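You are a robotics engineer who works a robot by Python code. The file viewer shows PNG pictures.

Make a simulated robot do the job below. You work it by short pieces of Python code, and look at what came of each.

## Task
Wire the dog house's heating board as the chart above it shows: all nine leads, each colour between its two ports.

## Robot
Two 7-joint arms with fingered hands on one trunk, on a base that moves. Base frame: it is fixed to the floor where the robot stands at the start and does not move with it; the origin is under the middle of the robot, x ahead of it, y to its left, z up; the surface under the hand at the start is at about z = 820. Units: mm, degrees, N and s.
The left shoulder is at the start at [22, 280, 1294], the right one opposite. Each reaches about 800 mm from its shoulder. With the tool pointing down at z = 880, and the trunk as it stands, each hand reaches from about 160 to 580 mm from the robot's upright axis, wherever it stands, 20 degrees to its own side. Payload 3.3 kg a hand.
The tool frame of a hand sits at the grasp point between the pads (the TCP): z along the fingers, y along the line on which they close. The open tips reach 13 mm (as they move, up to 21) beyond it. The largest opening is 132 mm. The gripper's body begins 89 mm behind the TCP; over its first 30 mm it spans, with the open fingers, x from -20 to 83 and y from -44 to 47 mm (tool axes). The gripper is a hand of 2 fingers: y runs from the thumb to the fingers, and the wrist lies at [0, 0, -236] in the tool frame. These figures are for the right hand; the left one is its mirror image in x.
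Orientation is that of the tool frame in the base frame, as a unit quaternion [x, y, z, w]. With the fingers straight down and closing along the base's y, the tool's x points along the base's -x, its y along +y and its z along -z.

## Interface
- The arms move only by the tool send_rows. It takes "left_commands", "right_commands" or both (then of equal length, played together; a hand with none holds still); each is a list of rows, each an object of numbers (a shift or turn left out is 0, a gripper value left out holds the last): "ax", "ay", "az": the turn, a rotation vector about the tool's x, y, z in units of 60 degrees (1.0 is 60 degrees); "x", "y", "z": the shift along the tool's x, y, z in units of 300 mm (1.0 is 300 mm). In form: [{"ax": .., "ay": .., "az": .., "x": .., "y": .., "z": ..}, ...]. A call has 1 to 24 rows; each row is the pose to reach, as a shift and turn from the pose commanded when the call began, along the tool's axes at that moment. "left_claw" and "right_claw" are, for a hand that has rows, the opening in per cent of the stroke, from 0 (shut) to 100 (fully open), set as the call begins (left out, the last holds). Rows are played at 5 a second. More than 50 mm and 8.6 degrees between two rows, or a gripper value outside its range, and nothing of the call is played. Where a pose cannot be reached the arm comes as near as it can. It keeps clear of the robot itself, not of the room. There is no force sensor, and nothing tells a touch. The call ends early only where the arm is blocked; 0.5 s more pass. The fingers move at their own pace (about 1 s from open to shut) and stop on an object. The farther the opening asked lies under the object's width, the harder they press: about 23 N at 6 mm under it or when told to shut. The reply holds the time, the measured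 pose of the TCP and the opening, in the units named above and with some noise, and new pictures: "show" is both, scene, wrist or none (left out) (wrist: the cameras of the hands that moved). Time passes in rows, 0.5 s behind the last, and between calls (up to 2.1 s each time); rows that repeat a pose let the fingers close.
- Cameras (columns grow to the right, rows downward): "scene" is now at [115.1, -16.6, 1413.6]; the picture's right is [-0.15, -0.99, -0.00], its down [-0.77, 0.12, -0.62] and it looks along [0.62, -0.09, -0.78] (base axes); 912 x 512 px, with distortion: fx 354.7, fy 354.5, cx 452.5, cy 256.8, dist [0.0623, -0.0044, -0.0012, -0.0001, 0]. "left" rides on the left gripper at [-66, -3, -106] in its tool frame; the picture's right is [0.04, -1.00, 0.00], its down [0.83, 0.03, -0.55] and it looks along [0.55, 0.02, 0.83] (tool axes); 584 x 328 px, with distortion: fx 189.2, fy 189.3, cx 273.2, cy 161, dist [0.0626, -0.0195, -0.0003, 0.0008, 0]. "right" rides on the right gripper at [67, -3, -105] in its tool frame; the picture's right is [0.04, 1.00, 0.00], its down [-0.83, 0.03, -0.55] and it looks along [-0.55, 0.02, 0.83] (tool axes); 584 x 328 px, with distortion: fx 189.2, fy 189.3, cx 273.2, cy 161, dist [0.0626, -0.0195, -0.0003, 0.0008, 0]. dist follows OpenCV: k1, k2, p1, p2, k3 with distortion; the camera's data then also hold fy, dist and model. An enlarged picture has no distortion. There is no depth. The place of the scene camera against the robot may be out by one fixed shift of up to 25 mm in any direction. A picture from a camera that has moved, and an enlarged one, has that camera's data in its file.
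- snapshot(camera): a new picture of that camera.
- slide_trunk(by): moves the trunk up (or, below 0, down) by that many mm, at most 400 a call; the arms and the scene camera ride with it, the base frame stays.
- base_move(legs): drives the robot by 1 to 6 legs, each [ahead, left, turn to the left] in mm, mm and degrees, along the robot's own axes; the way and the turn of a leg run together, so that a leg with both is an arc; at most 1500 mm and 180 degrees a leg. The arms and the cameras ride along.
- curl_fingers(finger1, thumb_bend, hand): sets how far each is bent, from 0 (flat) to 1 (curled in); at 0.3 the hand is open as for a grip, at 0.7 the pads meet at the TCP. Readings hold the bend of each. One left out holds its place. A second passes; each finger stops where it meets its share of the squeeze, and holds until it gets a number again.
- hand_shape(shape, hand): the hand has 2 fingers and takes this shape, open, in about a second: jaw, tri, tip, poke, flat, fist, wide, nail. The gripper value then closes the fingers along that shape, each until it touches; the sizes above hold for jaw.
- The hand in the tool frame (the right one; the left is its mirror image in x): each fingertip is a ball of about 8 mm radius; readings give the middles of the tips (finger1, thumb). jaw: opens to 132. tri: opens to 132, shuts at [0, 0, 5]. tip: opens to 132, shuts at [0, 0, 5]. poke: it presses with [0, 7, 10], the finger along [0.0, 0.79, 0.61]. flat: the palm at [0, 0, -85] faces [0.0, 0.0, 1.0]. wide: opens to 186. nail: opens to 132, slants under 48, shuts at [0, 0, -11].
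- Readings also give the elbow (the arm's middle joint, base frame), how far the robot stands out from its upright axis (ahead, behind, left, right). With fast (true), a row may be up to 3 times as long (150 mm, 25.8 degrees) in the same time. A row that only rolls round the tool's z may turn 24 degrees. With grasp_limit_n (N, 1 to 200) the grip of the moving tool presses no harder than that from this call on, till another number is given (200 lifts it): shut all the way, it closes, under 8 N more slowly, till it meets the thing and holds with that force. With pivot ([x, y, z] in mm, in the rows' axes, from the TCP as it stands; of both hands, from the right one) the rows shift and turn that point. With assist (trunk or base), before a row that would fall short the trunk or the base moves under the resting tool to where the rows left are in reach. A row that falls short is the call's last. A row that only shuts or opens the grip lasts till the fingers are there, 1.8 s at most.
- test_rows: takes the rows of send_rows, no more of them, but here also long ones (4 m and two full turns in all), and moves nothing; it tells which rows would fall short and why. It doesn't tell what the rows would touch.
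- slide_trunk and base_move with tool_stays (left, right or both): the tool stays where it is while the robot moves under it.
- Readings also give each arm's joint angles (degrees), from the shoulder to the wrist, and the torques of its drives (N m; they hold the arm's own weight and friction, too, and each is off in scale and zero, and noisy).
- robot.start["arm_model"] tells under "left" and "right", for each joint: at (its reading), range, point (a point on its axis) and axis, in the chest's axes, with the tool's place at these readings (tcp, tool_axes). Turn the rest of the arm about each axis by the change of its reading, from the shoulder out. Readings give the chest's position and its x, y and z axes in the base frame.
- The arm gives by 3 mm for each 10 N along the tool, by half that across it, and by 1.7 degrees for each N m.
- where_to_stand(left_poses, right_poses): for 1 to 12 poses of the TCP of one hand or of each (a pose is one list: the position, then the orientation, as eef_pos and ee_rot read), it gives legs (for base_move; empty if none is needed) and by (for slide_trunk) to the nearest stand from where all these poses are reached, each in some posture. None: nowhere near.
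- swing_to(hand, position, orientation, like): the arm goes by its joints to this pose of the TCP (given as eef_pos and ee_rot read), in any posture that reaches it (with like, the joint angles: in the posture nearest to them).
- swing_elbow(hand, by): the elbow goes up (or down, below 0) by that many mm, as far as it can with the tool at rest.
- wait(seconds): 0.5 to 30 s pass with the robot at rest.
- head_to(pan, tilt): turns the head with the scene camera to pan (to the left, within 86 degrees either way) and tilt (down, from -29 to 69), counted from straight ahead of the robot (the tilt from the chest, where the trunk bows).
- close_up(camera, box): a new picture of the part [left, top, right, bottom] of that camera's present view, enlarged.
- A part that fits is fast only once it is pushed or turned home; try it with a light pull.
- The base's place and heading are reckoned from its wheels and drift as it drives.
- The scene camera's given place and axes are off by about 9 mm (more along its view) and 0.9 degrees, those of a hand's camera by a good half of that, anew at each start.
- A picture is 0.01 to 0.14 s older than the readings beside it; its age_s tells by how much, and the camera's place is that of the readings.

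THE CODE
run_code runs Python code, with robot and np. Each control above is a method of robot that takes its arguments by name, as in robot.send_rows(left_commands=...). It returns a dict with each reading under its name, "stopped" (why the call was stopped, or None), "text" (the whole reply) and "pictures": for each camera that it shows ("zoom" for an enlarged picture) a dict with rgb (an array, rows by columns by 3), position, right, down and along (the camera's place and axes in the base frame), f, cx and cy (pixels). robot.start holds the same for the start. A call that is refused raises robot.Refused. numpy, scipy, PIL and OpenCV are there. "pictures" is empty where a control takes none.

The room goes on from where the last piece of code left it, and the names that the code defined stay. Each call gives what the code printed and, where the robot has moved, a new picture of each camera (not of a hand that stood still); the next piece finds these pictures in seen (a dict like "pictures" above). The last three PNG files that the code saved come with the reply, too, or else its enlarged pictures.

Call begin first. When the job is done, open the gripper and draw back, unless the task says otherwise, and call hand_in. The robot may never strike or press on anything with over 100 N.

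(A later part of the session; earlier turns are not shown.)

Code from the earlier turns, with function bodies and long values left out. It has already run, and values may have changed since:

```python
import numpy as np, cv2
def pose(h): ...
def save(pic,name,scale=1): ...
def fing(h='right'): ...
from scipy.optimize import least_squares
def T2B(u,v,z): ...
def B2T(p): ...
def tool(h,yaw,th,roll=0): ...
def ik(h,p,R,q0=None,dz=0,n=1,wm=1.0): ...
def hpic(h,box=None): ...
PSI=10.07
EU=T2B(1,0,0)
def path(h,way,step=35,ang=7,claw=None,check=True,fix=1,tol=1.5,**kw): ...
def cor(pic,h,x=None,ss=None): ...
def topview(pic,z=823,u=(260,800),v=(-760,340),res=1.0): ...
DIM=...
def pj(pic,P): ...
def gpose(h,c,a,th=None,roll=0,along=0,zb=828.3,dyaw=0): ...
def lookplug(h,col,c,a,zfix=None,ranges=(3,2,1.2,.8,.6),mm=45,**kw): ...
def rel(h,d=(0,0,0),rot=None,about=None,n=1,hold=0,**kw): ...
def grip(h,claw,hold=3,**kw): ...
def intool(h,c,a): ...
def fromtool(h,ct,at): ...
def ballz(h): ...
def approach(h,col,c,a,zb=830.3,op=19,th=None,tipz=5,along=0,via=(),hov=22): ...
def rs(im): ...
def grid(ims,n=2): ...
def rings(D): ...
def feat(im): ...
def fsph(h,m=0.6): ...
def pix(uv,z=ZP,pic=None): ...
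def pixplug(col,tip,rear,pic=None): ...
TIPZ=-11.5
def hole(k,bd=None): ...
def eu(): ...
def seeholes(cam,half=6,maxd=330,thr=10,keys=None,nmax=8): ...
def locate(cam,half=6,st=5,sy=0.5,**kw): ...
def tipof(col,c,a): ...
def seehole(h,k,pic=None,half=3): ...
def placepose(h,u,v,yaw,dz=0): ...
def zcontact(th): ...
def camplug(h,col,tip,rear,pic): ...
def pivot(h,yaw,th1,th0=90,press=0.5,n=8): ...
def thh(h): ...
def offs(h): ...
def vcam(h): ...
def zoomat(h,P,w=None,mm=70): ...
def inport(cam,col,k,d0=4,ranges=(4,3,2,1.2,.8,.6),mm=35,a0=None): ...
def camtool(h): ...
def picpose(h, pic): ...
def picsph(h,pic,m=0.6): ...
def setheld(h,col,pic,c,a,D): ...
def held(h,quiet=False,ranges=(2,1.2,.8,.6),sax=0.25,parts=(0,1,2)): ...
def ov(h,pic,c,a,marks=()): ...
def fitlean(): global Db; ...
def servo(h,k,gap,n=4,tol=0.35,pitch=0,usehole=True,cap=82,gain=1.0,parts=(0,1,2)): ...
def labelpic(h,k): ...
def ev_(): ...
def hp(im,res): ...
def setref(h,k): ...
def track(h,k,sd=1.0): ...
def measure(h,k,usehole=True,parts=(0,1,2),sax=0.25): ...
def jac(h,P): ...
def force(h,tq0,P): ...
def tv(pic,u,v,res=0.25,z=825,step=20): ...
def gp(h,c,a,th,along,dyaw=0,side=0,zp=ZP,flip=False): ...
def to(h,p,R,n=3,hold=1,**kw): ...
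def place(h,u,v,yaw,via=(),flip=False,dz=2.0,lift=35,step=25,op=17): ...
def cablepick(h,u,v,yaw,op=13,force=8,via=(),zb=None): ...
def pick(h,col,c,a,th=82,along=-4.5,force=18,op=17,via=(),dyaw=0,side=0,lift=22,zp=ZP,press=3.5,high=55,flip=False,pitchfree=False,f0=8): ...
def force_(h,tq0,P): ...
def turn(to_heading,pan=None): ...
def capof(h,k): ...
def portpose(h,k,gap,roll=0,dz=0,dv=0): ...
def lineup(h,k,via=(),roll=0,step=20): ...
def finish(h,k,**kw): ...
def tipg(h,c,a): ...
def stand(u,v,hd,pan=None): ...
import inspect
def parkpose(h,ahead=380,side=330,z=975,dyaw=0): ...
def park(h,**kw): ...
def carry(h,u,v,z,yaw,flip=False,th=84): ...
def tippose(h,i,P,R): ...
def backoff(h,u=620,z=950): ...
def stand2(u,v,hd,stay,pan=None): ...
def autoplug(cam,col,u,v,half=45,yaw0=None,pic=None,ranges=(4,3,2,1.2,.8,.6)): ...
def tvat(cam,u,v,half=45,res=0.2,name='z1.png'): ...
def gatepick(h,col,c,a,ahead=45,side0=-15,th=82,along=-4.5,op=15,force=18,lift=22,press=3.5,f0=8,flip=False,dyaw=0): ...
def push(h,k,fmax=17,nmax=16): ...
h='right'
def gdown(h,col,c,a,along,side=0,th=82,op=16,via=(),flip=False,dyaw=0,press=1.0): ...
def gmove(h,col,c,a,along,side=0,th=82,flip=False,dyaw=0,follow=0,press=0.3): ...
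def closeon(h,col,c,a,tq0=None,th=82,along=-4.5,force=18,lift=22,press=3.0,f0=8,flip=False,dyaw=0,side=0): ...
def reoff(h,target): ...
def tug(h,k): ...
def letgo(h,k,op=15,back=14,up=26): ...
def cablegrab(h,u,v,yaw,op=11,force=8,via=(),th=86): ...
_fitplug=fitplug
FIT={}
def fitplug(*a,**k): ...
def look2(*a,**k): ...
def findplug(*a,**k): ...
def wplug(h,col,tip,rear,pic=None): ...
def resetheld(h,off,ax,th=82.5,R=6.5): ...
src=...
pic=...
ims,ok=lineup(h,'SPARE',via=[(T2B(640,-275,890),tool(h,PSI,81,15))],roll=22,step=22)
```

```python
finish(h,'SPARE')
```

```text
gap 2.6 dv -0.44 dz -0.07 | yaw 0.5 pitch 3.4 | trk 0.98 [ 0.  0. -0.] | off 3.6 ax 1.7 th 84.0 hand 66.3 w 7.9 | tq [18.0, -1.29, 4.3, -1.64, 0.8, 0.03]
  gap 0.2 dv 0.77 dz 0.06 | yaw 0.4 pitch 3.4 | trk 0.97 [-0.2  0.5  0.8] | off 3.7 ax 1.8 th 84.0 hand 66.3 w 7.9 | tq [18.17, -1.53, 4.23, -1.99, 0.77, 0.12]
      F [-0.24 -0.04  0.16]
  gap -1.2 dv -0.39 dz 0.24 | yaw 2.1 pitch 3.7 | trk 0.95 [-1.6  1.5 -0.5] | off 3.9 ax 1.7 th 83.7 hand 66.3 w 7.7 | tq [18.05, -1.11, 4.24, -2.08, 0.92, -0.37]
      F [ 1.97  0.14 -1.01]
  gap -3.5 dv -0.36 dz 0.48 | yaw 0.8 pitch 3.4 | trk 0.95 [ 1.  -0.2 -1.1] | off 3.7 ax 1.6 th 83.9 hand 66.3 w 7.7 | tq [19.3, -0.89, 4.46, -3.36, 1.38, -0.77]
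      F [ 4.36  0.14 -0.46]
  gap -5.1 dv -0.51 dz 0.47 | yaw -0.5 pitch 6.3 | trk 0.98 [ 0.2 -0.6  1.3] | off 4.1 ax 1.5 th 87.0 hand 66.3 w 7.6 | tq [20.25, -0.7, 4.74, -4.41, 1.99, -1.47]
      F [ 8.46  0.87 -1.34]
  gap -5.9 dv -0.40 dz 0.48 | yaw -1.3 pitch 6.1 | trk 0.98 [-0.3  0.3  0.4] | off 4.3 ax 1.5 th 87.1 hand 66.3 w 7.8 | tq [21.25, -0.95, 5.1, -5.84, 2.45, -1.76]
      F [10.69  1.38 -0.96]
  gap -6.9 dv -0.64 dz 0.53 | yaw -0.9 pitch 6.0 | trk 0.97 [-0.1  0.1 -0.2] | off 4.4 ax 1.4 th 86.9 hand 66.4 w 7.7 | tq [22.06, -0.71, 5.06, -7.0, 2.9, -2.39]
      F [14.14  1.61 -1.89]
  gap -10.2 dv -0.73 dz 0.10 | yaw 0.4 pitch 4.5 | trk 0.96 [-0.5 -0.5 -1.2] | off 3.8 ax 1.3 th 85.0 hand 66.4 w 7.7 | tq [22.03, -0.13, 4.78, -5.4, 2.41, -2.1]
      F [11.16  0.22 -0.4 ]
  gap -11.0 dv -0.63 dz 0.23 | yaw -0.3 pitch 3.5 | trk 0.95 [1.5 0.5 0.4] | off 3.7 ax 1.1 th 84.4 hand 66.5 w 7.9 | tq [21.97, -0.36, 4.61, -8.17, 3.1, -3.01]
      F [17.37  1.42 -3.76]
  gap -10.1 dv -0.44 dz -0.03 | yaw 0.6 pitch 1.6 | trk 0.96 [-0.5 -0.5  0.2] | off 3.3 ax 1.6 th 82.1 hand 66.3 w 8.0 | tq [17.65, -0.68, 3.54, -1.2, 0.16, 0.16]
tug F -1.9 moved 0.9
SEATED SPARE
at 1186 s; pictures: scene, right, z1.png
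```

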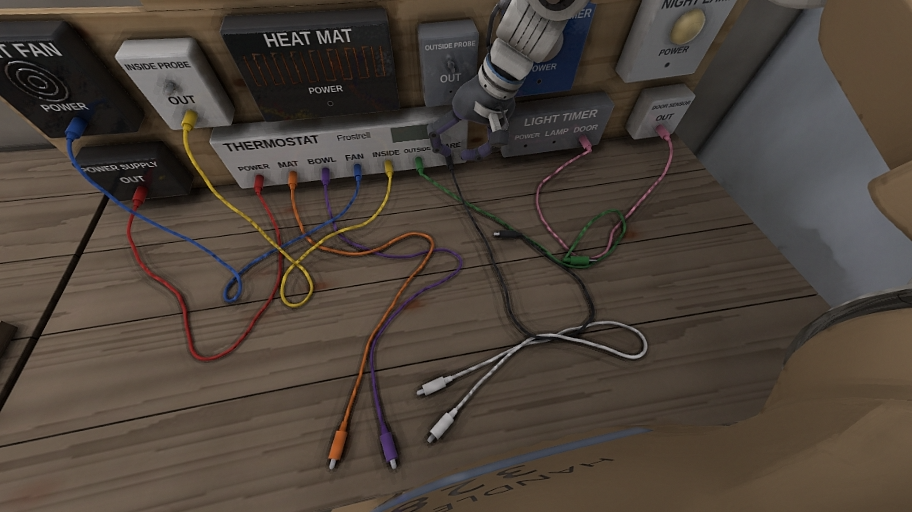

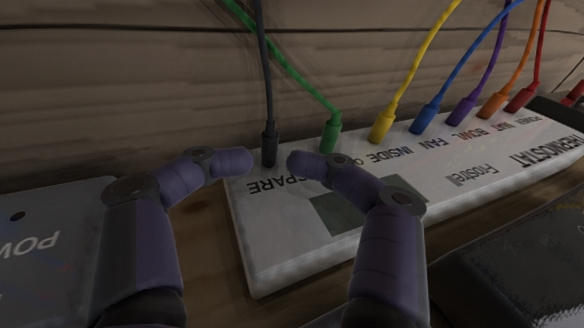

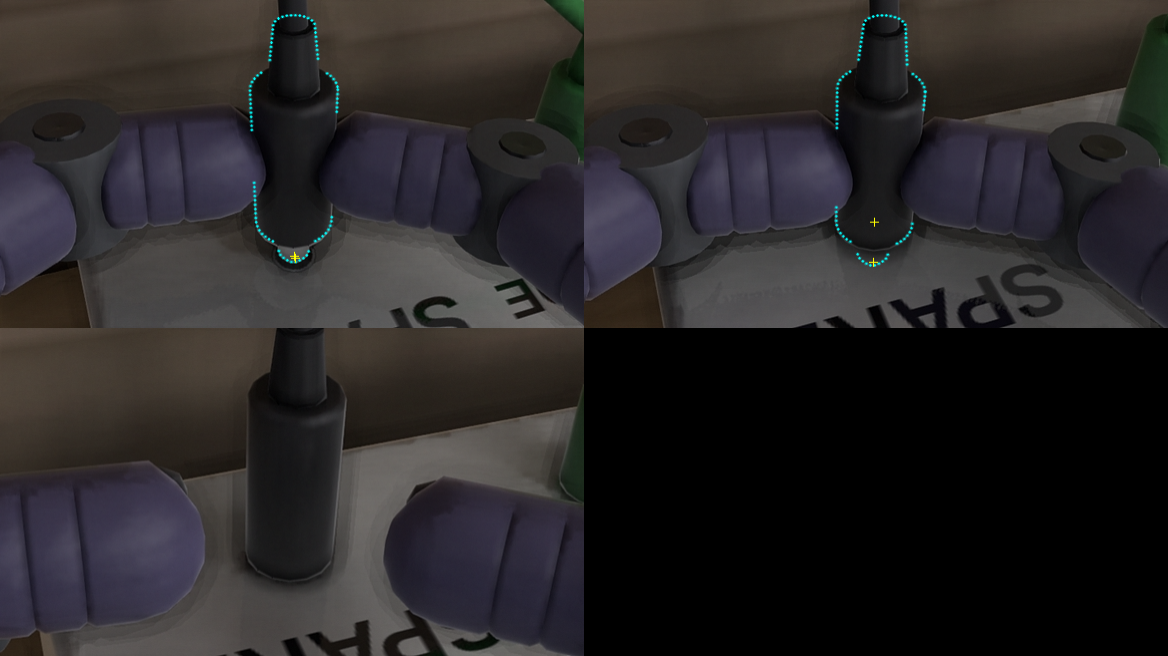

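```python
p0,R0=pose(h);path(h,[(p0-45*EU+[0,0,15],R0),(T2B(600,-400,950),tool(h,PSI,82))],fix=0)
stand(132,-188,6,pan=-22)
path(h,[(T2B(640,-600,960),tool(h,PSI+0,84))],fix=0)
locate('scene',half=9)
p=cor(hpic('scene'),'scene');save(topview(p),'z0.png')
z=zoomat('scene',T2B(560,-430,830),mm=150);save(tv(z,(480,660),(-570,-290),res=0.25),'z1.png')
```

```text
base [ 135.1 -189.6    6. ] None
board [ 1.47  3.48 -0.77] yaw 0.34 {'oprobe': 0.02, 'heat': 0.14, 'warmer': 0.12, 'LPOWER': 0.04, 'LLAMP': 0.08, 'lamp': 0.22}
at 1192 s; pictures: scene, right, left, z0.png, z1.png
```

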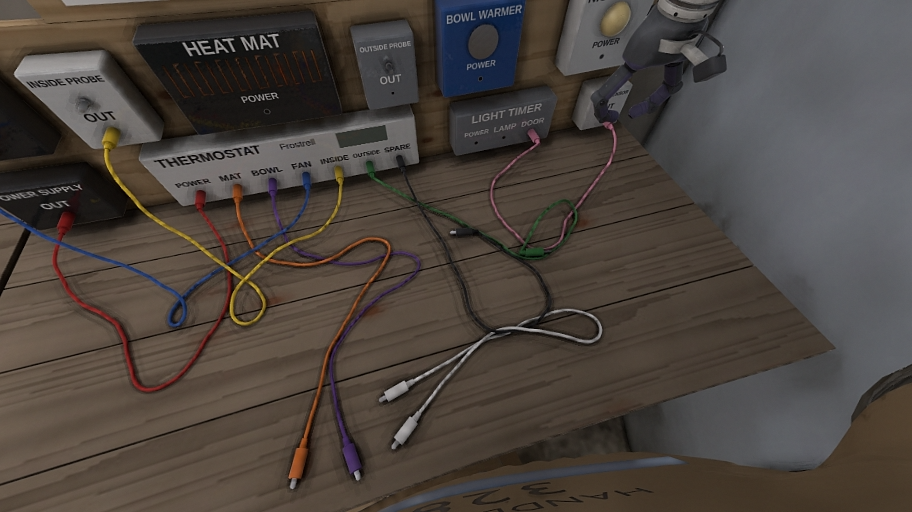

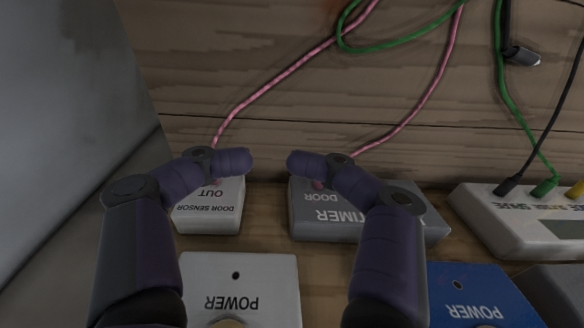

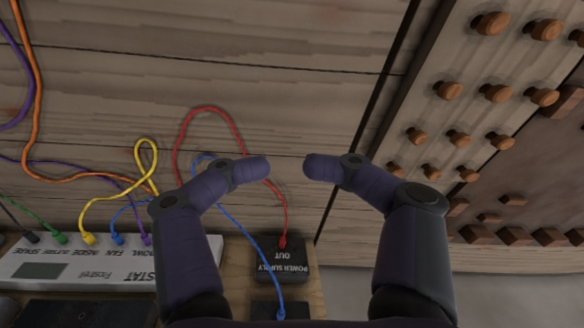

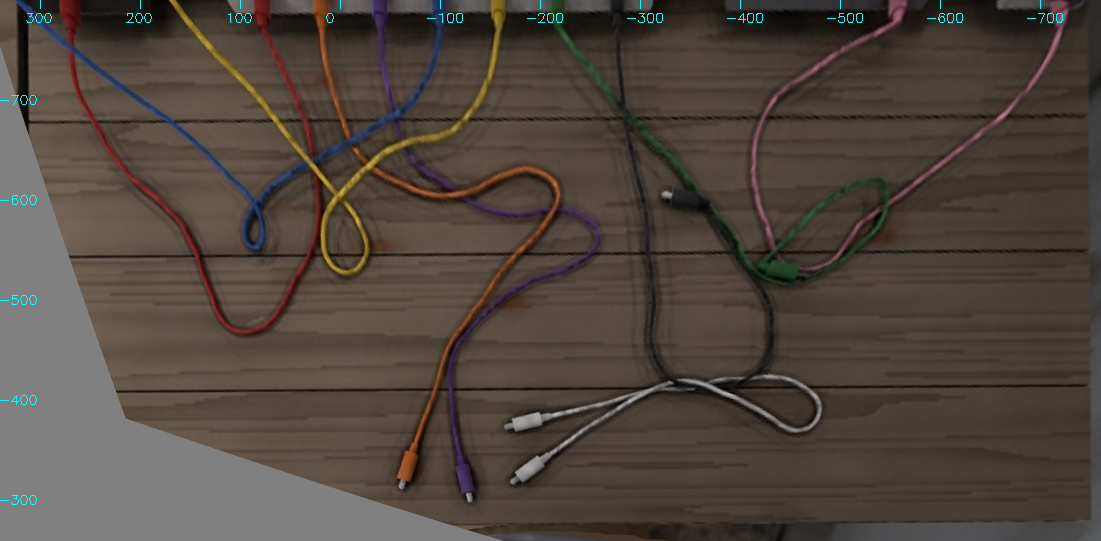

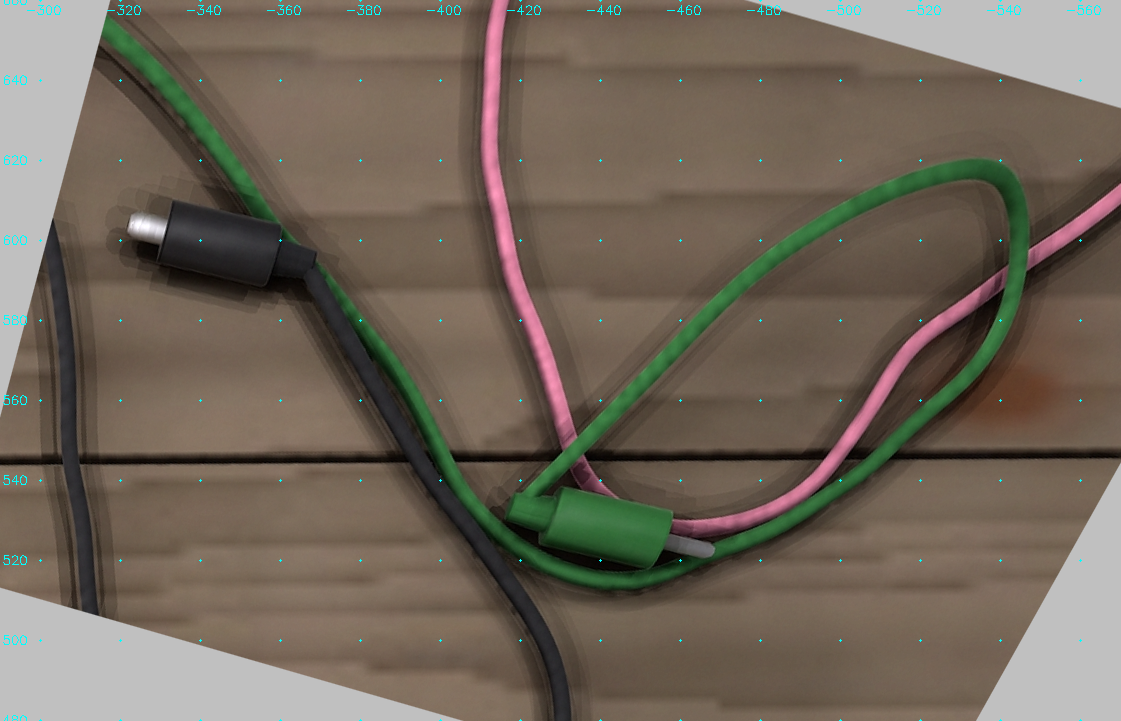

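```python
zs=zoomat('scene',T2B(565,-455,832),mm=60)
R=tool(h,PSI+135,86)
print(ik(h,T2B(565,-455,880),R)[:3], ik(h,T2B(500,-580,830),tool(h,PSI+270,86),n=3)[:3], ik(h,T2B(565,-455,880),tool(h,PSI-45,86))[:3],ik(h,T2B(500,-580,830),tool(h,PSI+90,86),n=3)[:3])
R=tool(h,PSI-45,86)
path(h,[(T2B(563,-453,872),R)],claw=13,fix=0);rel(h,hold=2)
zw=zoomat(h,T2B(565,-455,832),mm=55)
save(grid([zs['rgb'],zw['rgb']]),'z1.png')
def cablepts(pic,hue):
    hs=cv2.cvtColor(pic['rgb'],cv2.COLOR_RGB2HSV);return (abs(hs[...,0].astype(int)-hue)<15)&(hs[...,1]>90)
ms,mw=cablepts(zs,62),cablepts(zw,62)
for s in [-15,0,15]:
    best=[]
    for t in np.arange(-14,14,0.5):
        for z in np.arange(822,850,0.5):
            P=T2B(565+s*.707+t*.707,-455-s*.707+t*.707,z);u1=pj(zs,P)[0];u2=pj(zw,P)[0]
            try:
                if ms[int(u1[1]),int(u1[0])] and mw[int(u2[1]),int(u2[0])]:best.append(B2T(P))
            except IndexError:pass
    print(s,len(best),np.mean(best,0).round(1) if best else None,np.std(best,0).round(1) if best else None)
```

```text
(np.float64(0.0), np.float64(17.0), array([ 111.96,   39.54, -122.94,   96.91,  -67.37,   16.9 ,  -73.17])) (np.float64(0.0), np.float64(11.0), array([ 106.87,   62.83, -122.85,  110.98,  -72.67,   -2.76,  142.36])) (np.float64(0.0), np.float64(16.0), array([ 113.52,   37.5 , -123.78,  104.28,  -68.12,    8.19,  114.99])) (np.float64(0.0), np.float64(13.0), array([ 103.46,   69.65, -117.06,  107.71,  -70.71,    2.02,  -46.85]))
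-15 301 [ 554.7 -444.1  837.5] [0.7 0.7 7.6]
0 247 [ 565.2 -454.8  838.7] [0.7 0.7 7.4]
15 150 [ 575.2 -466.   840.9] [0.7 0.7 6.4]
at 1195 s; pictures: scene, right, z1.png
```

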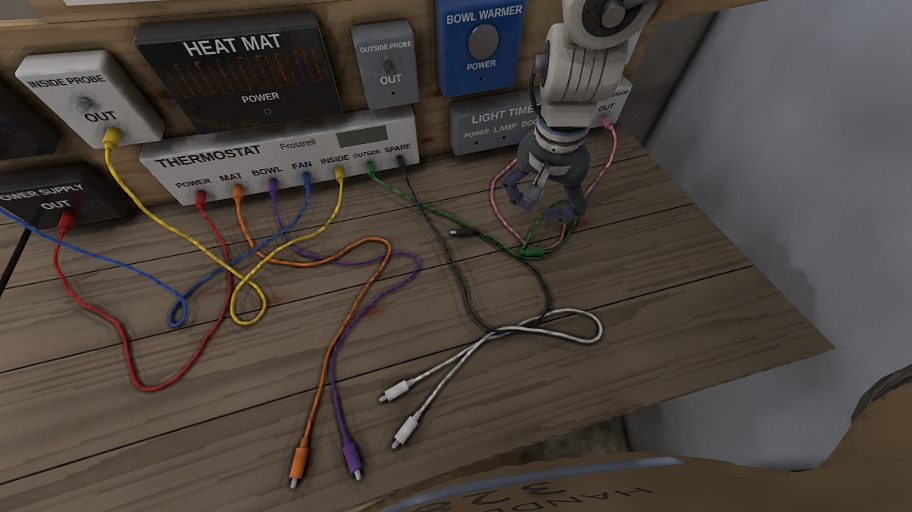

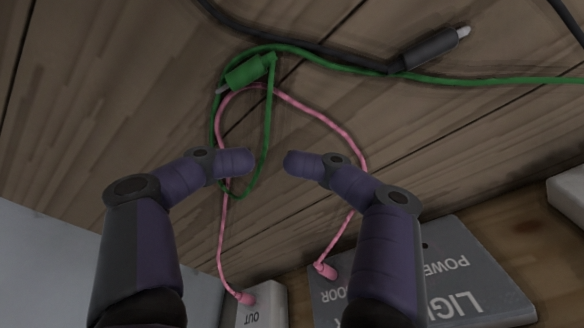

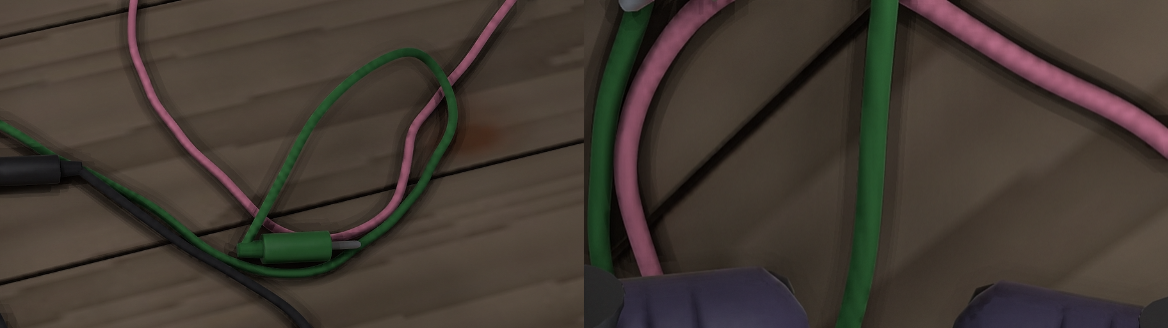

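```python
path(h,[(T2B(563+35,-453+35,880),R)],fix=0);rel(h,hold=1)
z2=zoomat(h,T2B(565,-455,835),mm=55);m2=cablepts(z2,62)
for s in [-15,0,15]:
    best=[]
    for t in np.arange(-14,14,0.5):
        for z in np.arange(822,860,0.5):
            P=T2B(565+s*.707+t*.707,-455-s*.707+t*.707,z);u1=pj(z2,P)[0];u2=pj(zw,P)[0]
            try:
                if min(u1.min(),u2.min())>0 and m2[int(u1[1]),int(u1[0])] and mw[int(u2[1]),int(u2[0])]:best.append(B2T(P))
            except IndexError:pass
    print(s,len(best),np.mean(best,0).round(1) if best else None,np.std(best,0).round(1) if best else None)
save(z2,'z1.png')
```

```text
-15 200 [ 554.3 -444.5  846.7] [0.8 0.8 5.4]
0 171 [ 564.5 -455.5  852. ] [0.7 0.7 4.6]
15 3 [ 572.9 -468.3  846.8] [0.2 0.2 0.2]
at 1196 s; pictures: scene, right, z1.png
```

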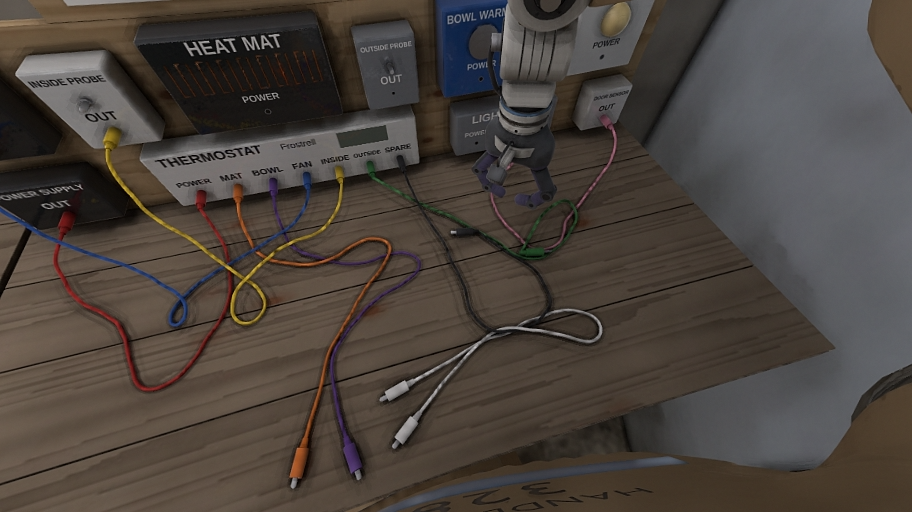

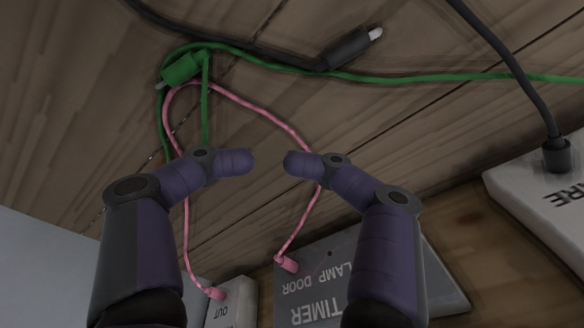

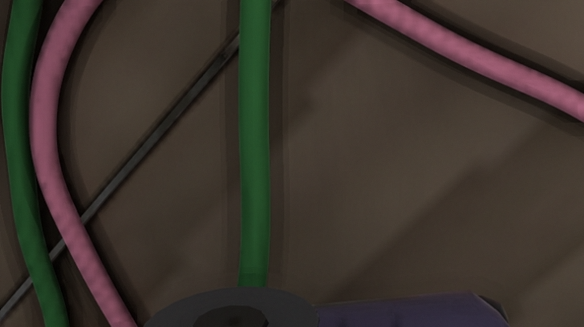

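```python
R=tool(h,PSI+135,90);b=T2B(560,-450.5,850);p=b-TIPZ*R.apply([0,0,1])
path(h,[(T2B(575,-440,905),tool(h,PSI+45,88)),(p+[0,0,50],R),(p+[0,0,25],R)],claw=16,ang=8.5,fix=0);rel(h,hold=1)
i0=zoomat(h,b,mm=52)['rgb'];to(h,p,R,n=4);i1=zoomat(h,b,mm=52)['rgb']
grip(h,0,hold=4,grasp_limit_n=10);i2=zoomat(h,b,mm=52)['rgb'];fing(h)
rel(h,[0,0,55],n=5,hold=1);i3=hpic(h)['rgb']
save(grid([i0,i1,i2,i3]),'z1.png')
```

```text
nail w 0.2 tips [[-0.4, 6.6, -9.9], [0.2, -7.4, -10.2]] bend [0.75, 0.85]
at 1207 s; pictures: scene, right, z1.png
```

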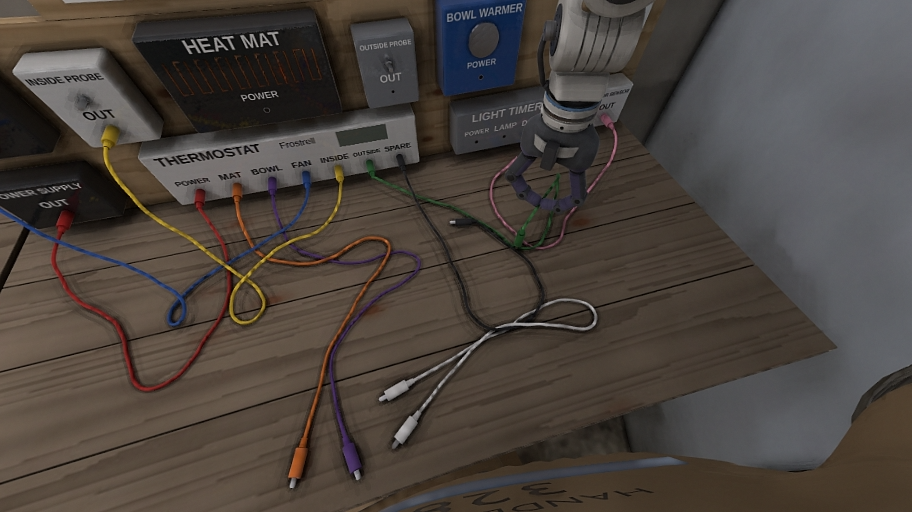

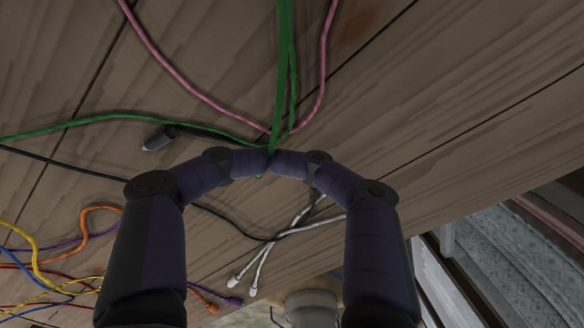

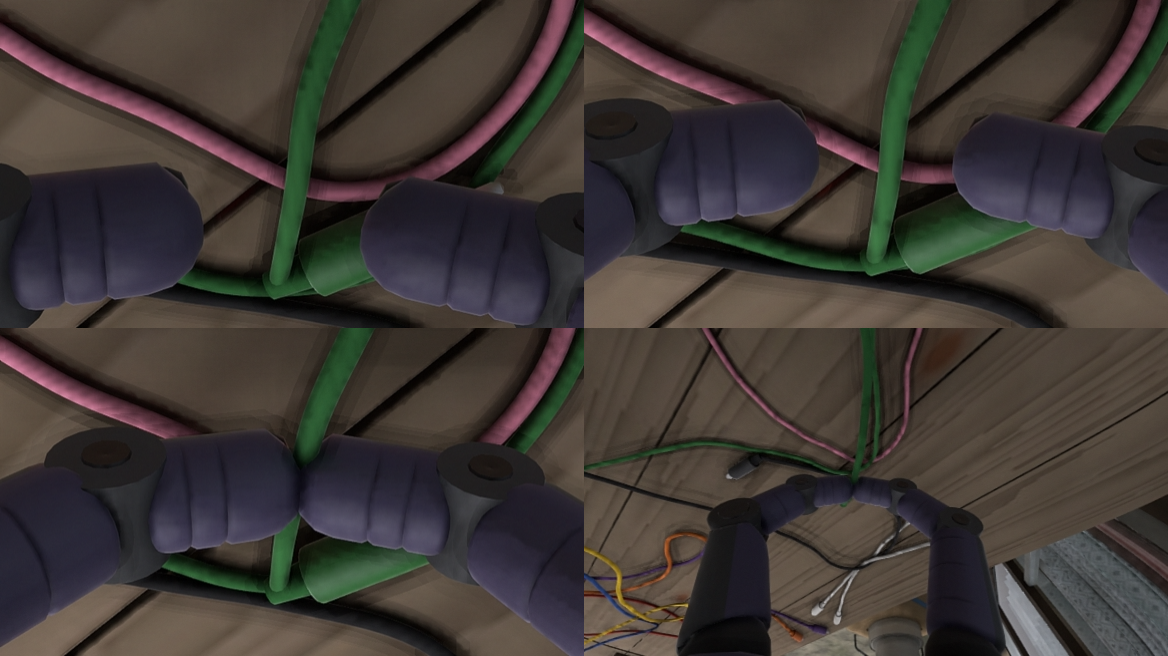

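```python
path(h,[carry(h,575,-470,930,110,th=90),carry(h,590,-540,945,30,th=90),carry(h,540,-590,935,-40,th=90),carry(h,490,-600,915,-90,th=90)],step=22,ang=8,fix=0);rel(h,hold=3)
zs=zoomat('scene',T2B(490,-640,880),mm=90);zl=zoomat(h,T2B(490,-640,885),mm=60)
save(grid([zs['rgb'],zl['rgb']]),'z1.png');fing(h)
```

```text
nail w 0.2 tips [[-0.4, 6.6, -9.9], [0.2, -7.4, -10.2]] bend [0.75, 0.85]
at 1216 s; pictures: scene, right, z1.png
```

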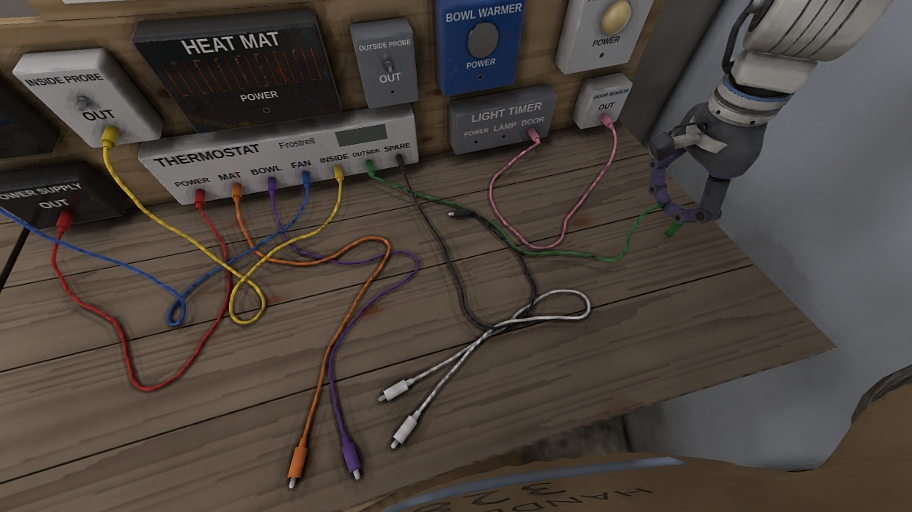

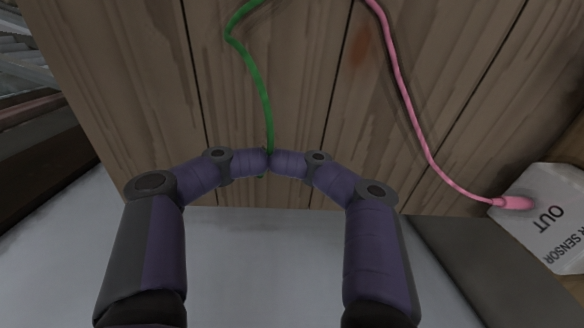

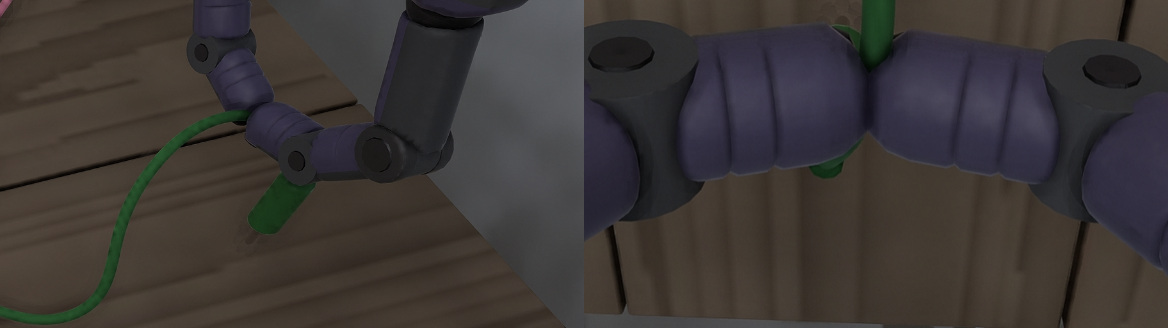

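```python
def f(x):return np.r_[pj(zl,x)[0]-[242,165],(pj(zs,x-[0,0,51.4])[0]-np.array([250,241])*912/584)/1.5]
Pr=least_squares(f,T2B(490,-640,890));print(B2T(Pr.x),Pr.fun)
dz=B2T(Pr.x)[2]-51.4-820;print(dz)
z1=915-dz-4;R=pose(h)[1]
path(h,[(T2B(490,-610,z1+9),R),(T2B(490,-600,z1),R),(T2B(490,-580,z1-9),R),(T2B(488,-550,z1-28),R),(T2B(486,-515,826),R)],step=8,fix=0);rel(h,[0,0,-5],hold=1)
save(zoomat(h,T2B(485,-590,826),mm=70),'z1.png')
```

```text
[ 480.65 -630.73  897.69] [-0.15  0.73 -1.36  0.69]
26.289211091876723
at 1221 s; pictures: scene, right, z1.png
```

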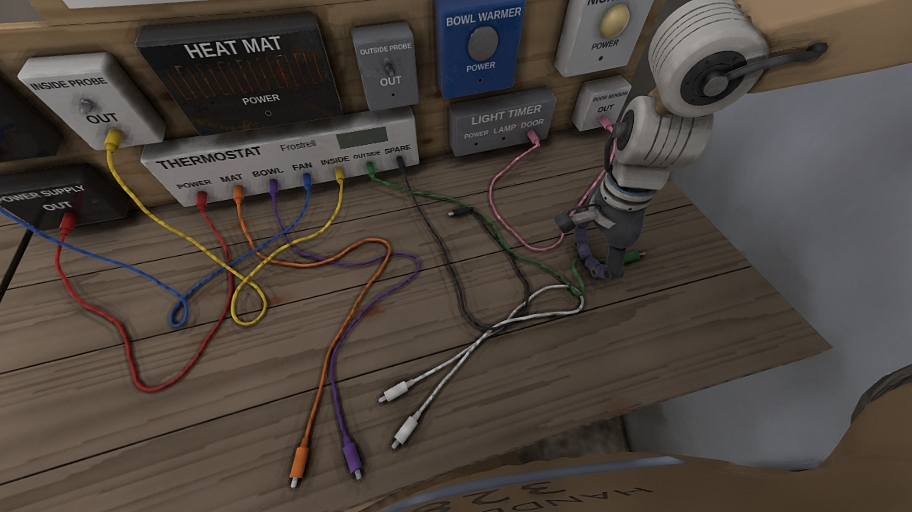

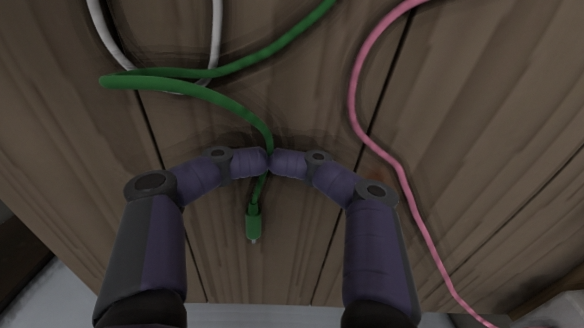

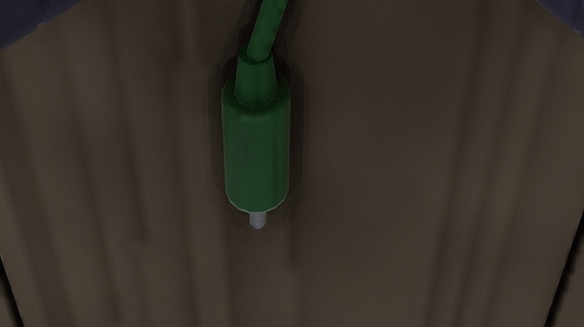

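```python
grip(h,24,hold=4);rel(h,[0,0,60],n=4,hold=2)
```

```text
at 1225 s; pictures: scene, right
```

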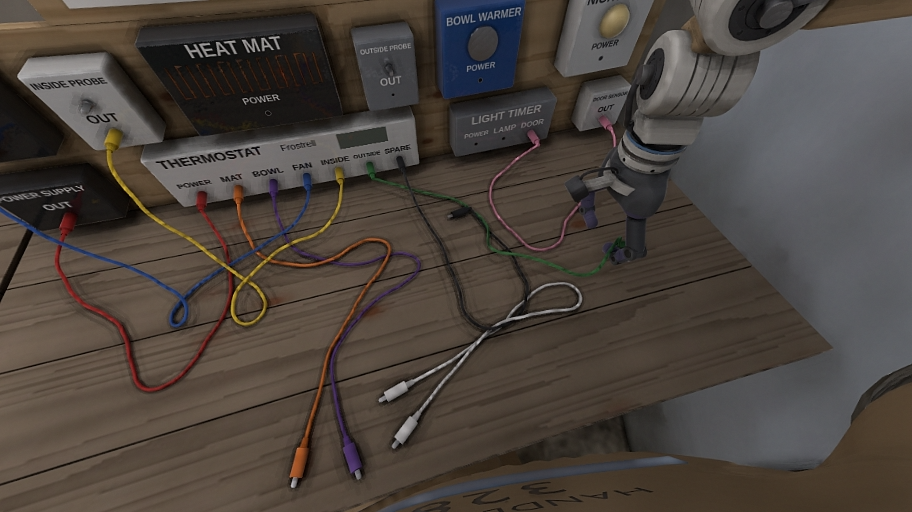

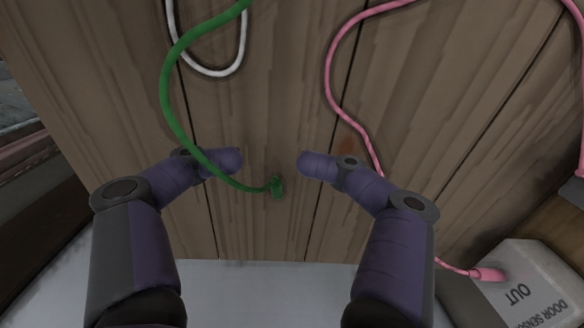

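```python
p0,R0=pose(h);q=B2T(p0)
path(h,[(T2B(q[0]+5,q[1]+25,846),R0)],step=10,fix=0);i0=hpic(h)['rgb']
grip(h,90,hold=6);i1=hpic(h)['rgb']
save(grid([i0,i1]),'z1.png')
```

```text
at 1230 s; pictures: scene, right, z1.png
```

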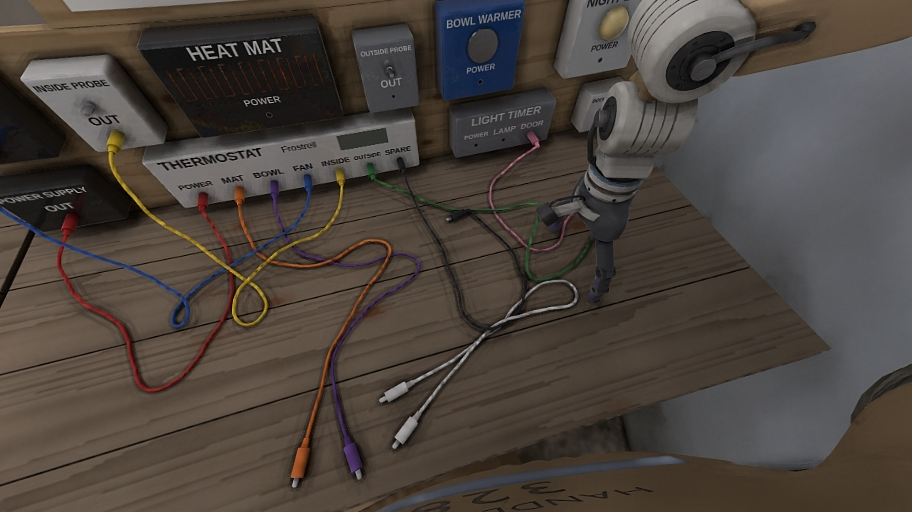

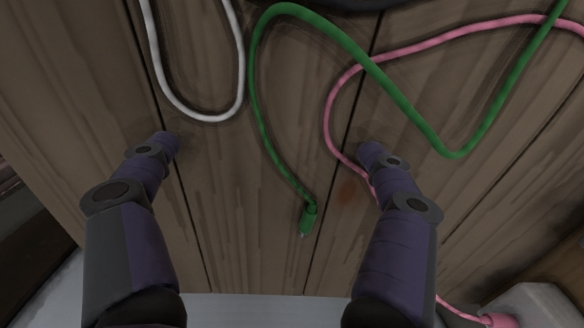

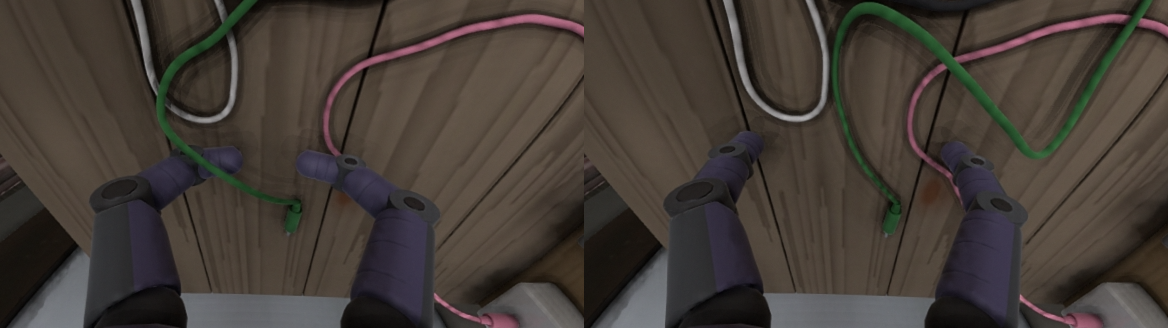

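```python
m,yw=wplug(h,'green',(302,235),(313,204))
rel(h,[0,0,60],n=3,hold=0)
path(h,[carry(h,m[0],m[1]+5,895,-92,th=82)],claw=45,fix=0);grip(h,24,hold=3)
tvat(h,m[0],m[1],half=60,res=0.2);
```

```text
[ 531.61 -575.25  826.5 ] -95.26166711896352
at 1234 s; pictures: scene, right, z1.png
```

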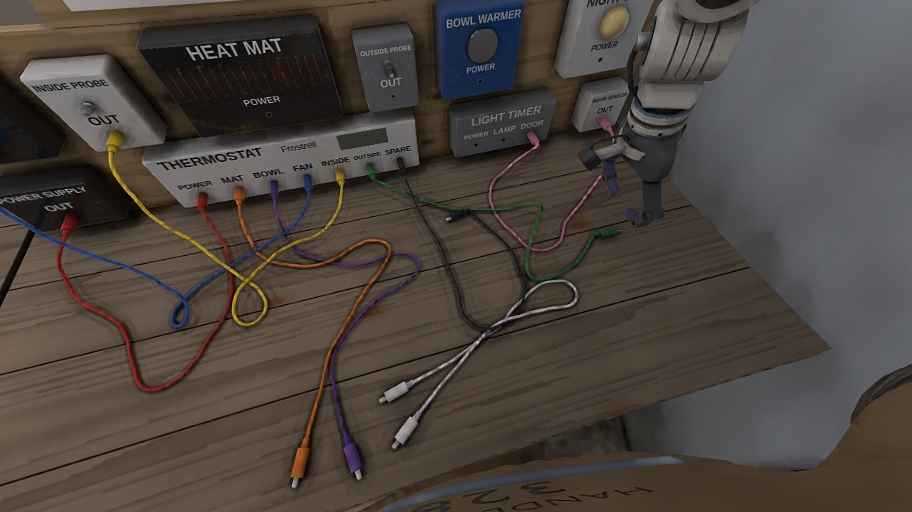

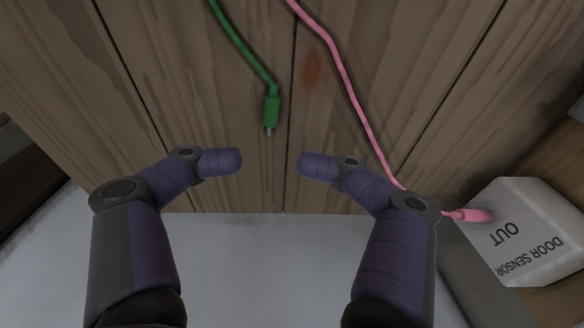

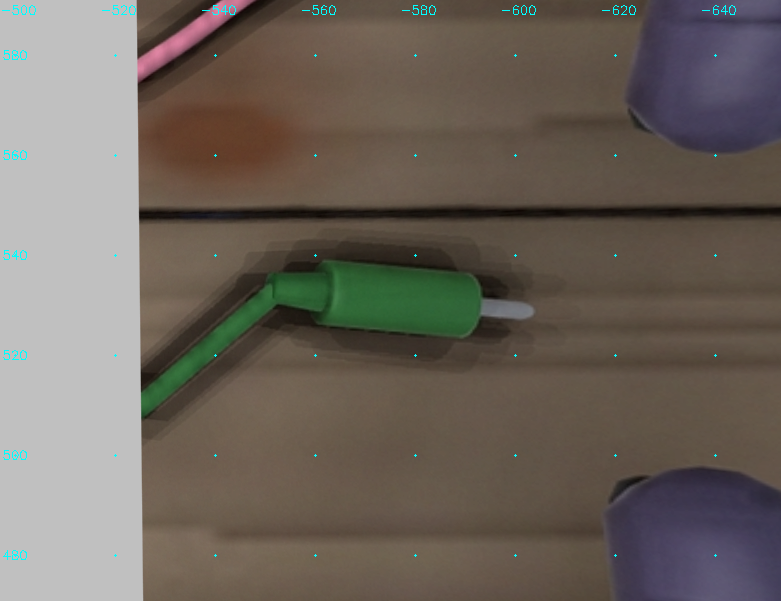

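```python
c,a_,im=findplug('green',531,-576,-95,cam=h)
ims=pick(h,'green',c,a_,high=45)
save(grid(ims),'z1.png')
path(h,[carry(h,510,-560,930,-75),carry(h,480,-440,1030,-35),carry(h,520,-330,1040,0)],step=28,ang=7,fix=0)
c,a,pic=held(h)
```

```text
fit c [ 531.45 -574.78  826.52] yaw -95.3 pitch 0.1 {} n 198 inl 0.95
fit c [ 531.7  -573.88  826.5 ] yaw -95.4 pitch 0.2 {} n 183 inl 0.95
down: err [ 0.89 -1.82 -0.99] F [  0.05   3.08 -11.69]
fit c [ 531.98 -575.48  826.51] yaw -95.5 pitch 0.2 {'R': 6.43, 'r1': 3.97, 'r2': 2.99} n 118 inl 0.95
closed: off -0.3 ax 4.7 w 13.8
  held: off 2.5 ax 4.9 y 0.6 th 81.9 yawrel 0.2 w 9.6
  held: off 3.2 ax 4.9 y 0.8 th 82.7 yawrel 0.1 w 7.2
at 1244 s; pictures: scene, right, z1.png
```

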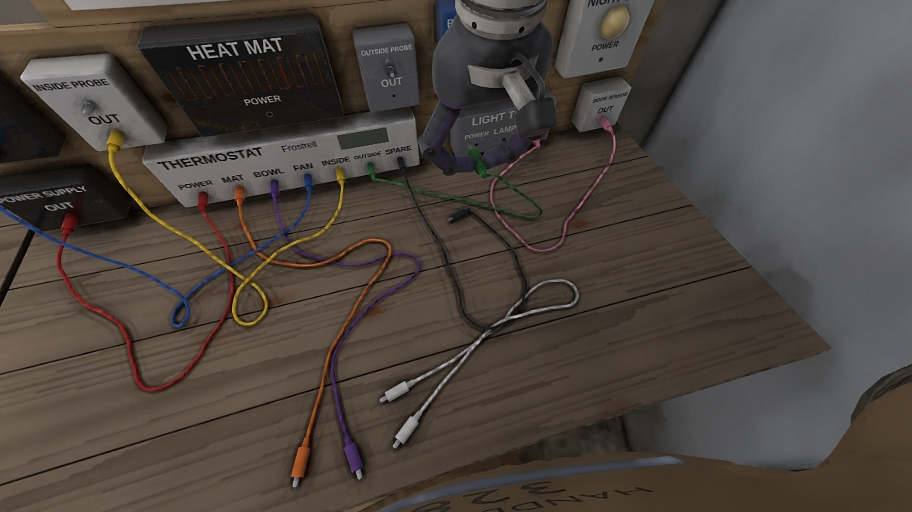

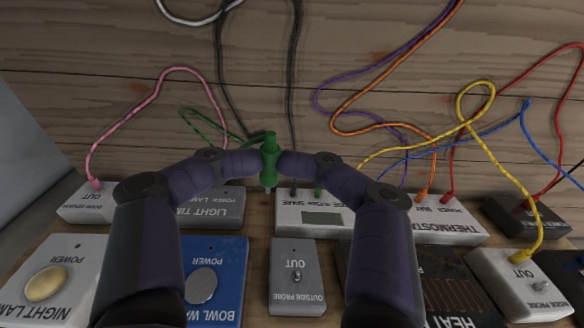

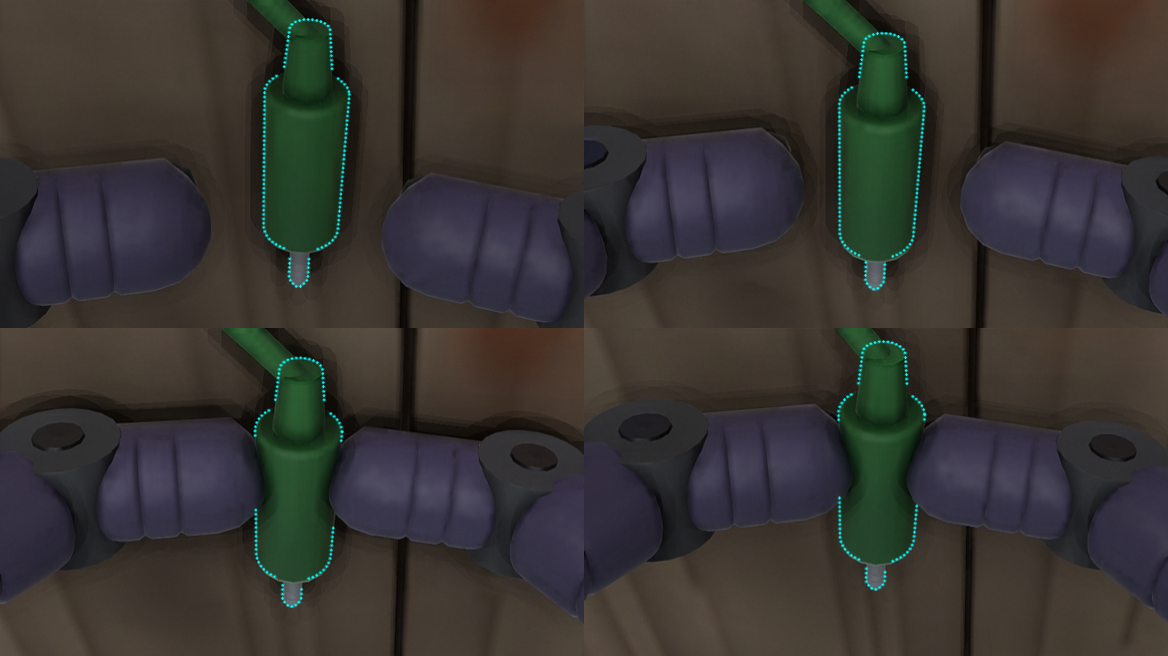

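```python
path(h,[carry(h,430,-260,1040,10)],step=28,fix=0)
stand(132,-150,24,pan=-28)
path(h,[carry(h,420,-50,1000,15)],step=28,fix=0)
c,a,pic=held(h)
```

```text
base [ 127.6 -147.2   24.3] None
  held: off 3.3 ax 5.0 y 0.8 th 82.8 yawrel 0.1 w 7.2
at 1250 s; pictures: scene, right, left, 3174_zoom.png
```

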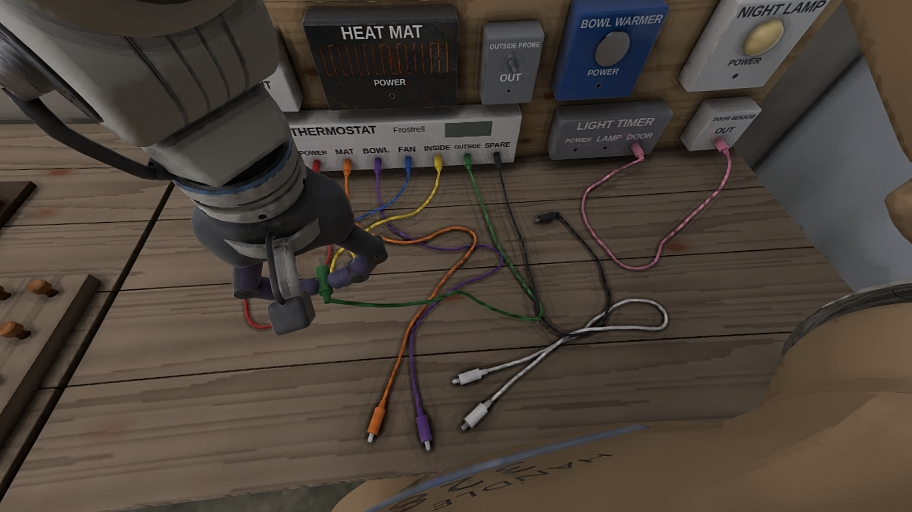

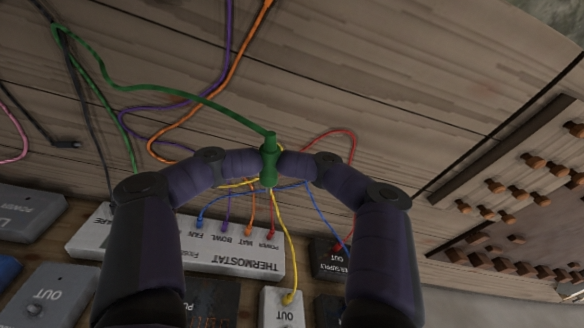

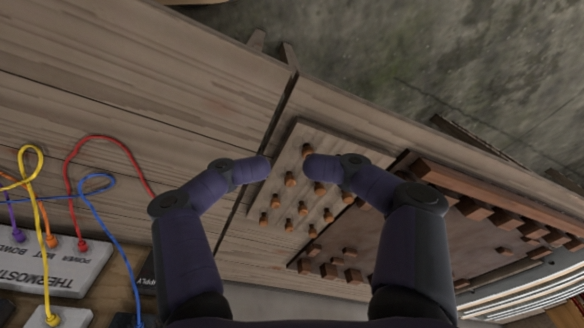

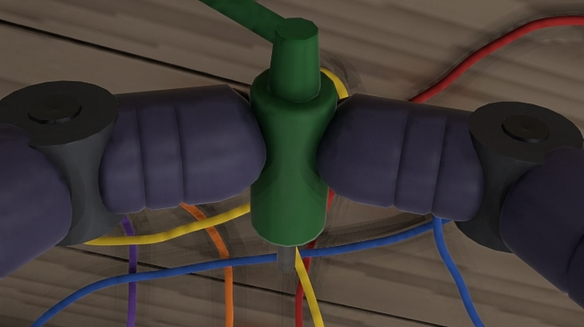

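```python
path(h,[carry(h,560,-140,1010,5)],step=28,fix=0)
stand(140,-160,22)
locate('scene',half=9)
ims,ok=lineup(h,'oprobe',via=[(T2B(650,-265,995),tool(h,PSI,83,3))],roll=4,step=25)
save(grid(ims),'z1.png');print(ok)
```

```text
base [ 143.9 -154.3   21.7] None
board [ 0.15  1.1  -0.49] yaw 0.23 {'oprobe': 0.08, 'warmer': 0.06, 'LPOWER': 0.02, 'LLAMP': 0.2}
  held: off 3.5 ax 5.0 y 0.9 th 82.5 yawrel -0.2 w 7.2
board [-0.53  1.92  0.25] yaw 0.22 {'oprobe': 0.06, 'warmer': 0.06, 'heat': 0.05, 'LPOWER': 0.11, 'LLAMP': 0.06}
  gap 32.1 dv -0.60 dz 1.34 | yaw -0.2 pitch -0.1 | hole | off 3.5 ax 5.0 th 82.5 hand 81.8 w 7.2 | tq [16.31, -2.21, 3.87, -2.93, 0.14, -0.09]
  gap 16.1 dv -1.18 dz -0.64 | yaw -0.2 pitch -0.4 | hole | off 3.4 ax 5.0 th 82.4 hand 81.9 w 7.2 | tq [16.66, -2.39, 3.63, -3.06, 0.16, -0.14]
board [-1.14  1.2   0.61] yaw 0.07 {'oprobe': 0.15, 'warmer': 0.15, 'heat': 0.23, 'LPOWER': 0.06, 'LLAMP': 0.17}
  gap 15.4 dv -1.20 dz -0.13 | yaw -0.1 pitch -0.3 | trk 1.00 [ 0. -0. -0.] | off 3.4 ax 5.0 th 82.5 hand 81.9 w 7.2 | tq [16.66, -2.39, 3.63, -3.06, 0.16, -0.14]
  gap 1.9 dv 0.78 dz -1.26 | yaw -0.1 pitch -0.3 | trk 0.97 [-0.3  1.3 -0.4] | off 3.6 ax 5.1 th 82.6 hand 82.1 w 7.2 | tq [18.04, -1.81, 3.89, -3.08, 0.23, -0.15]
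  gap 3.1 dv -0.15 dz -1.10 | yaw -0.0 pitch -0.2 | trk 0.97 [ 0.4 -2.7 -0. ] | off 3.6 ax 5.1 th 82.5 hand 81.8 w 7.2 | tq [16.77, -1.86, 3.49, -3.61, 0.29, -0.14]
  gap 2.5 dv 0.08 dz 0.65 | yaw -0.1 pitch -0.3 | trk 0.97 [1.5 1.1 0.1] | off 3.6 ax 5.1 th 82.4 hand 81.8 w 7.2 | tq [17.07, -1.85, 3.6, -3.02, 0.23, -0.16]
  gap 2.6 dv 0.39 dz -0.13 | yaw -0.0 pitch -0.2 | trk 0.97 [-0.6  1.7 -0.4] | off 3.6 ax 5.1 th 82.5 hand 81.8 w 7.2 | tq [17.8, -2.55, 3.59, -3.56, 0.07, -0.03]
True
at 1260 s; pictures: scene, right, left, z1.png
```

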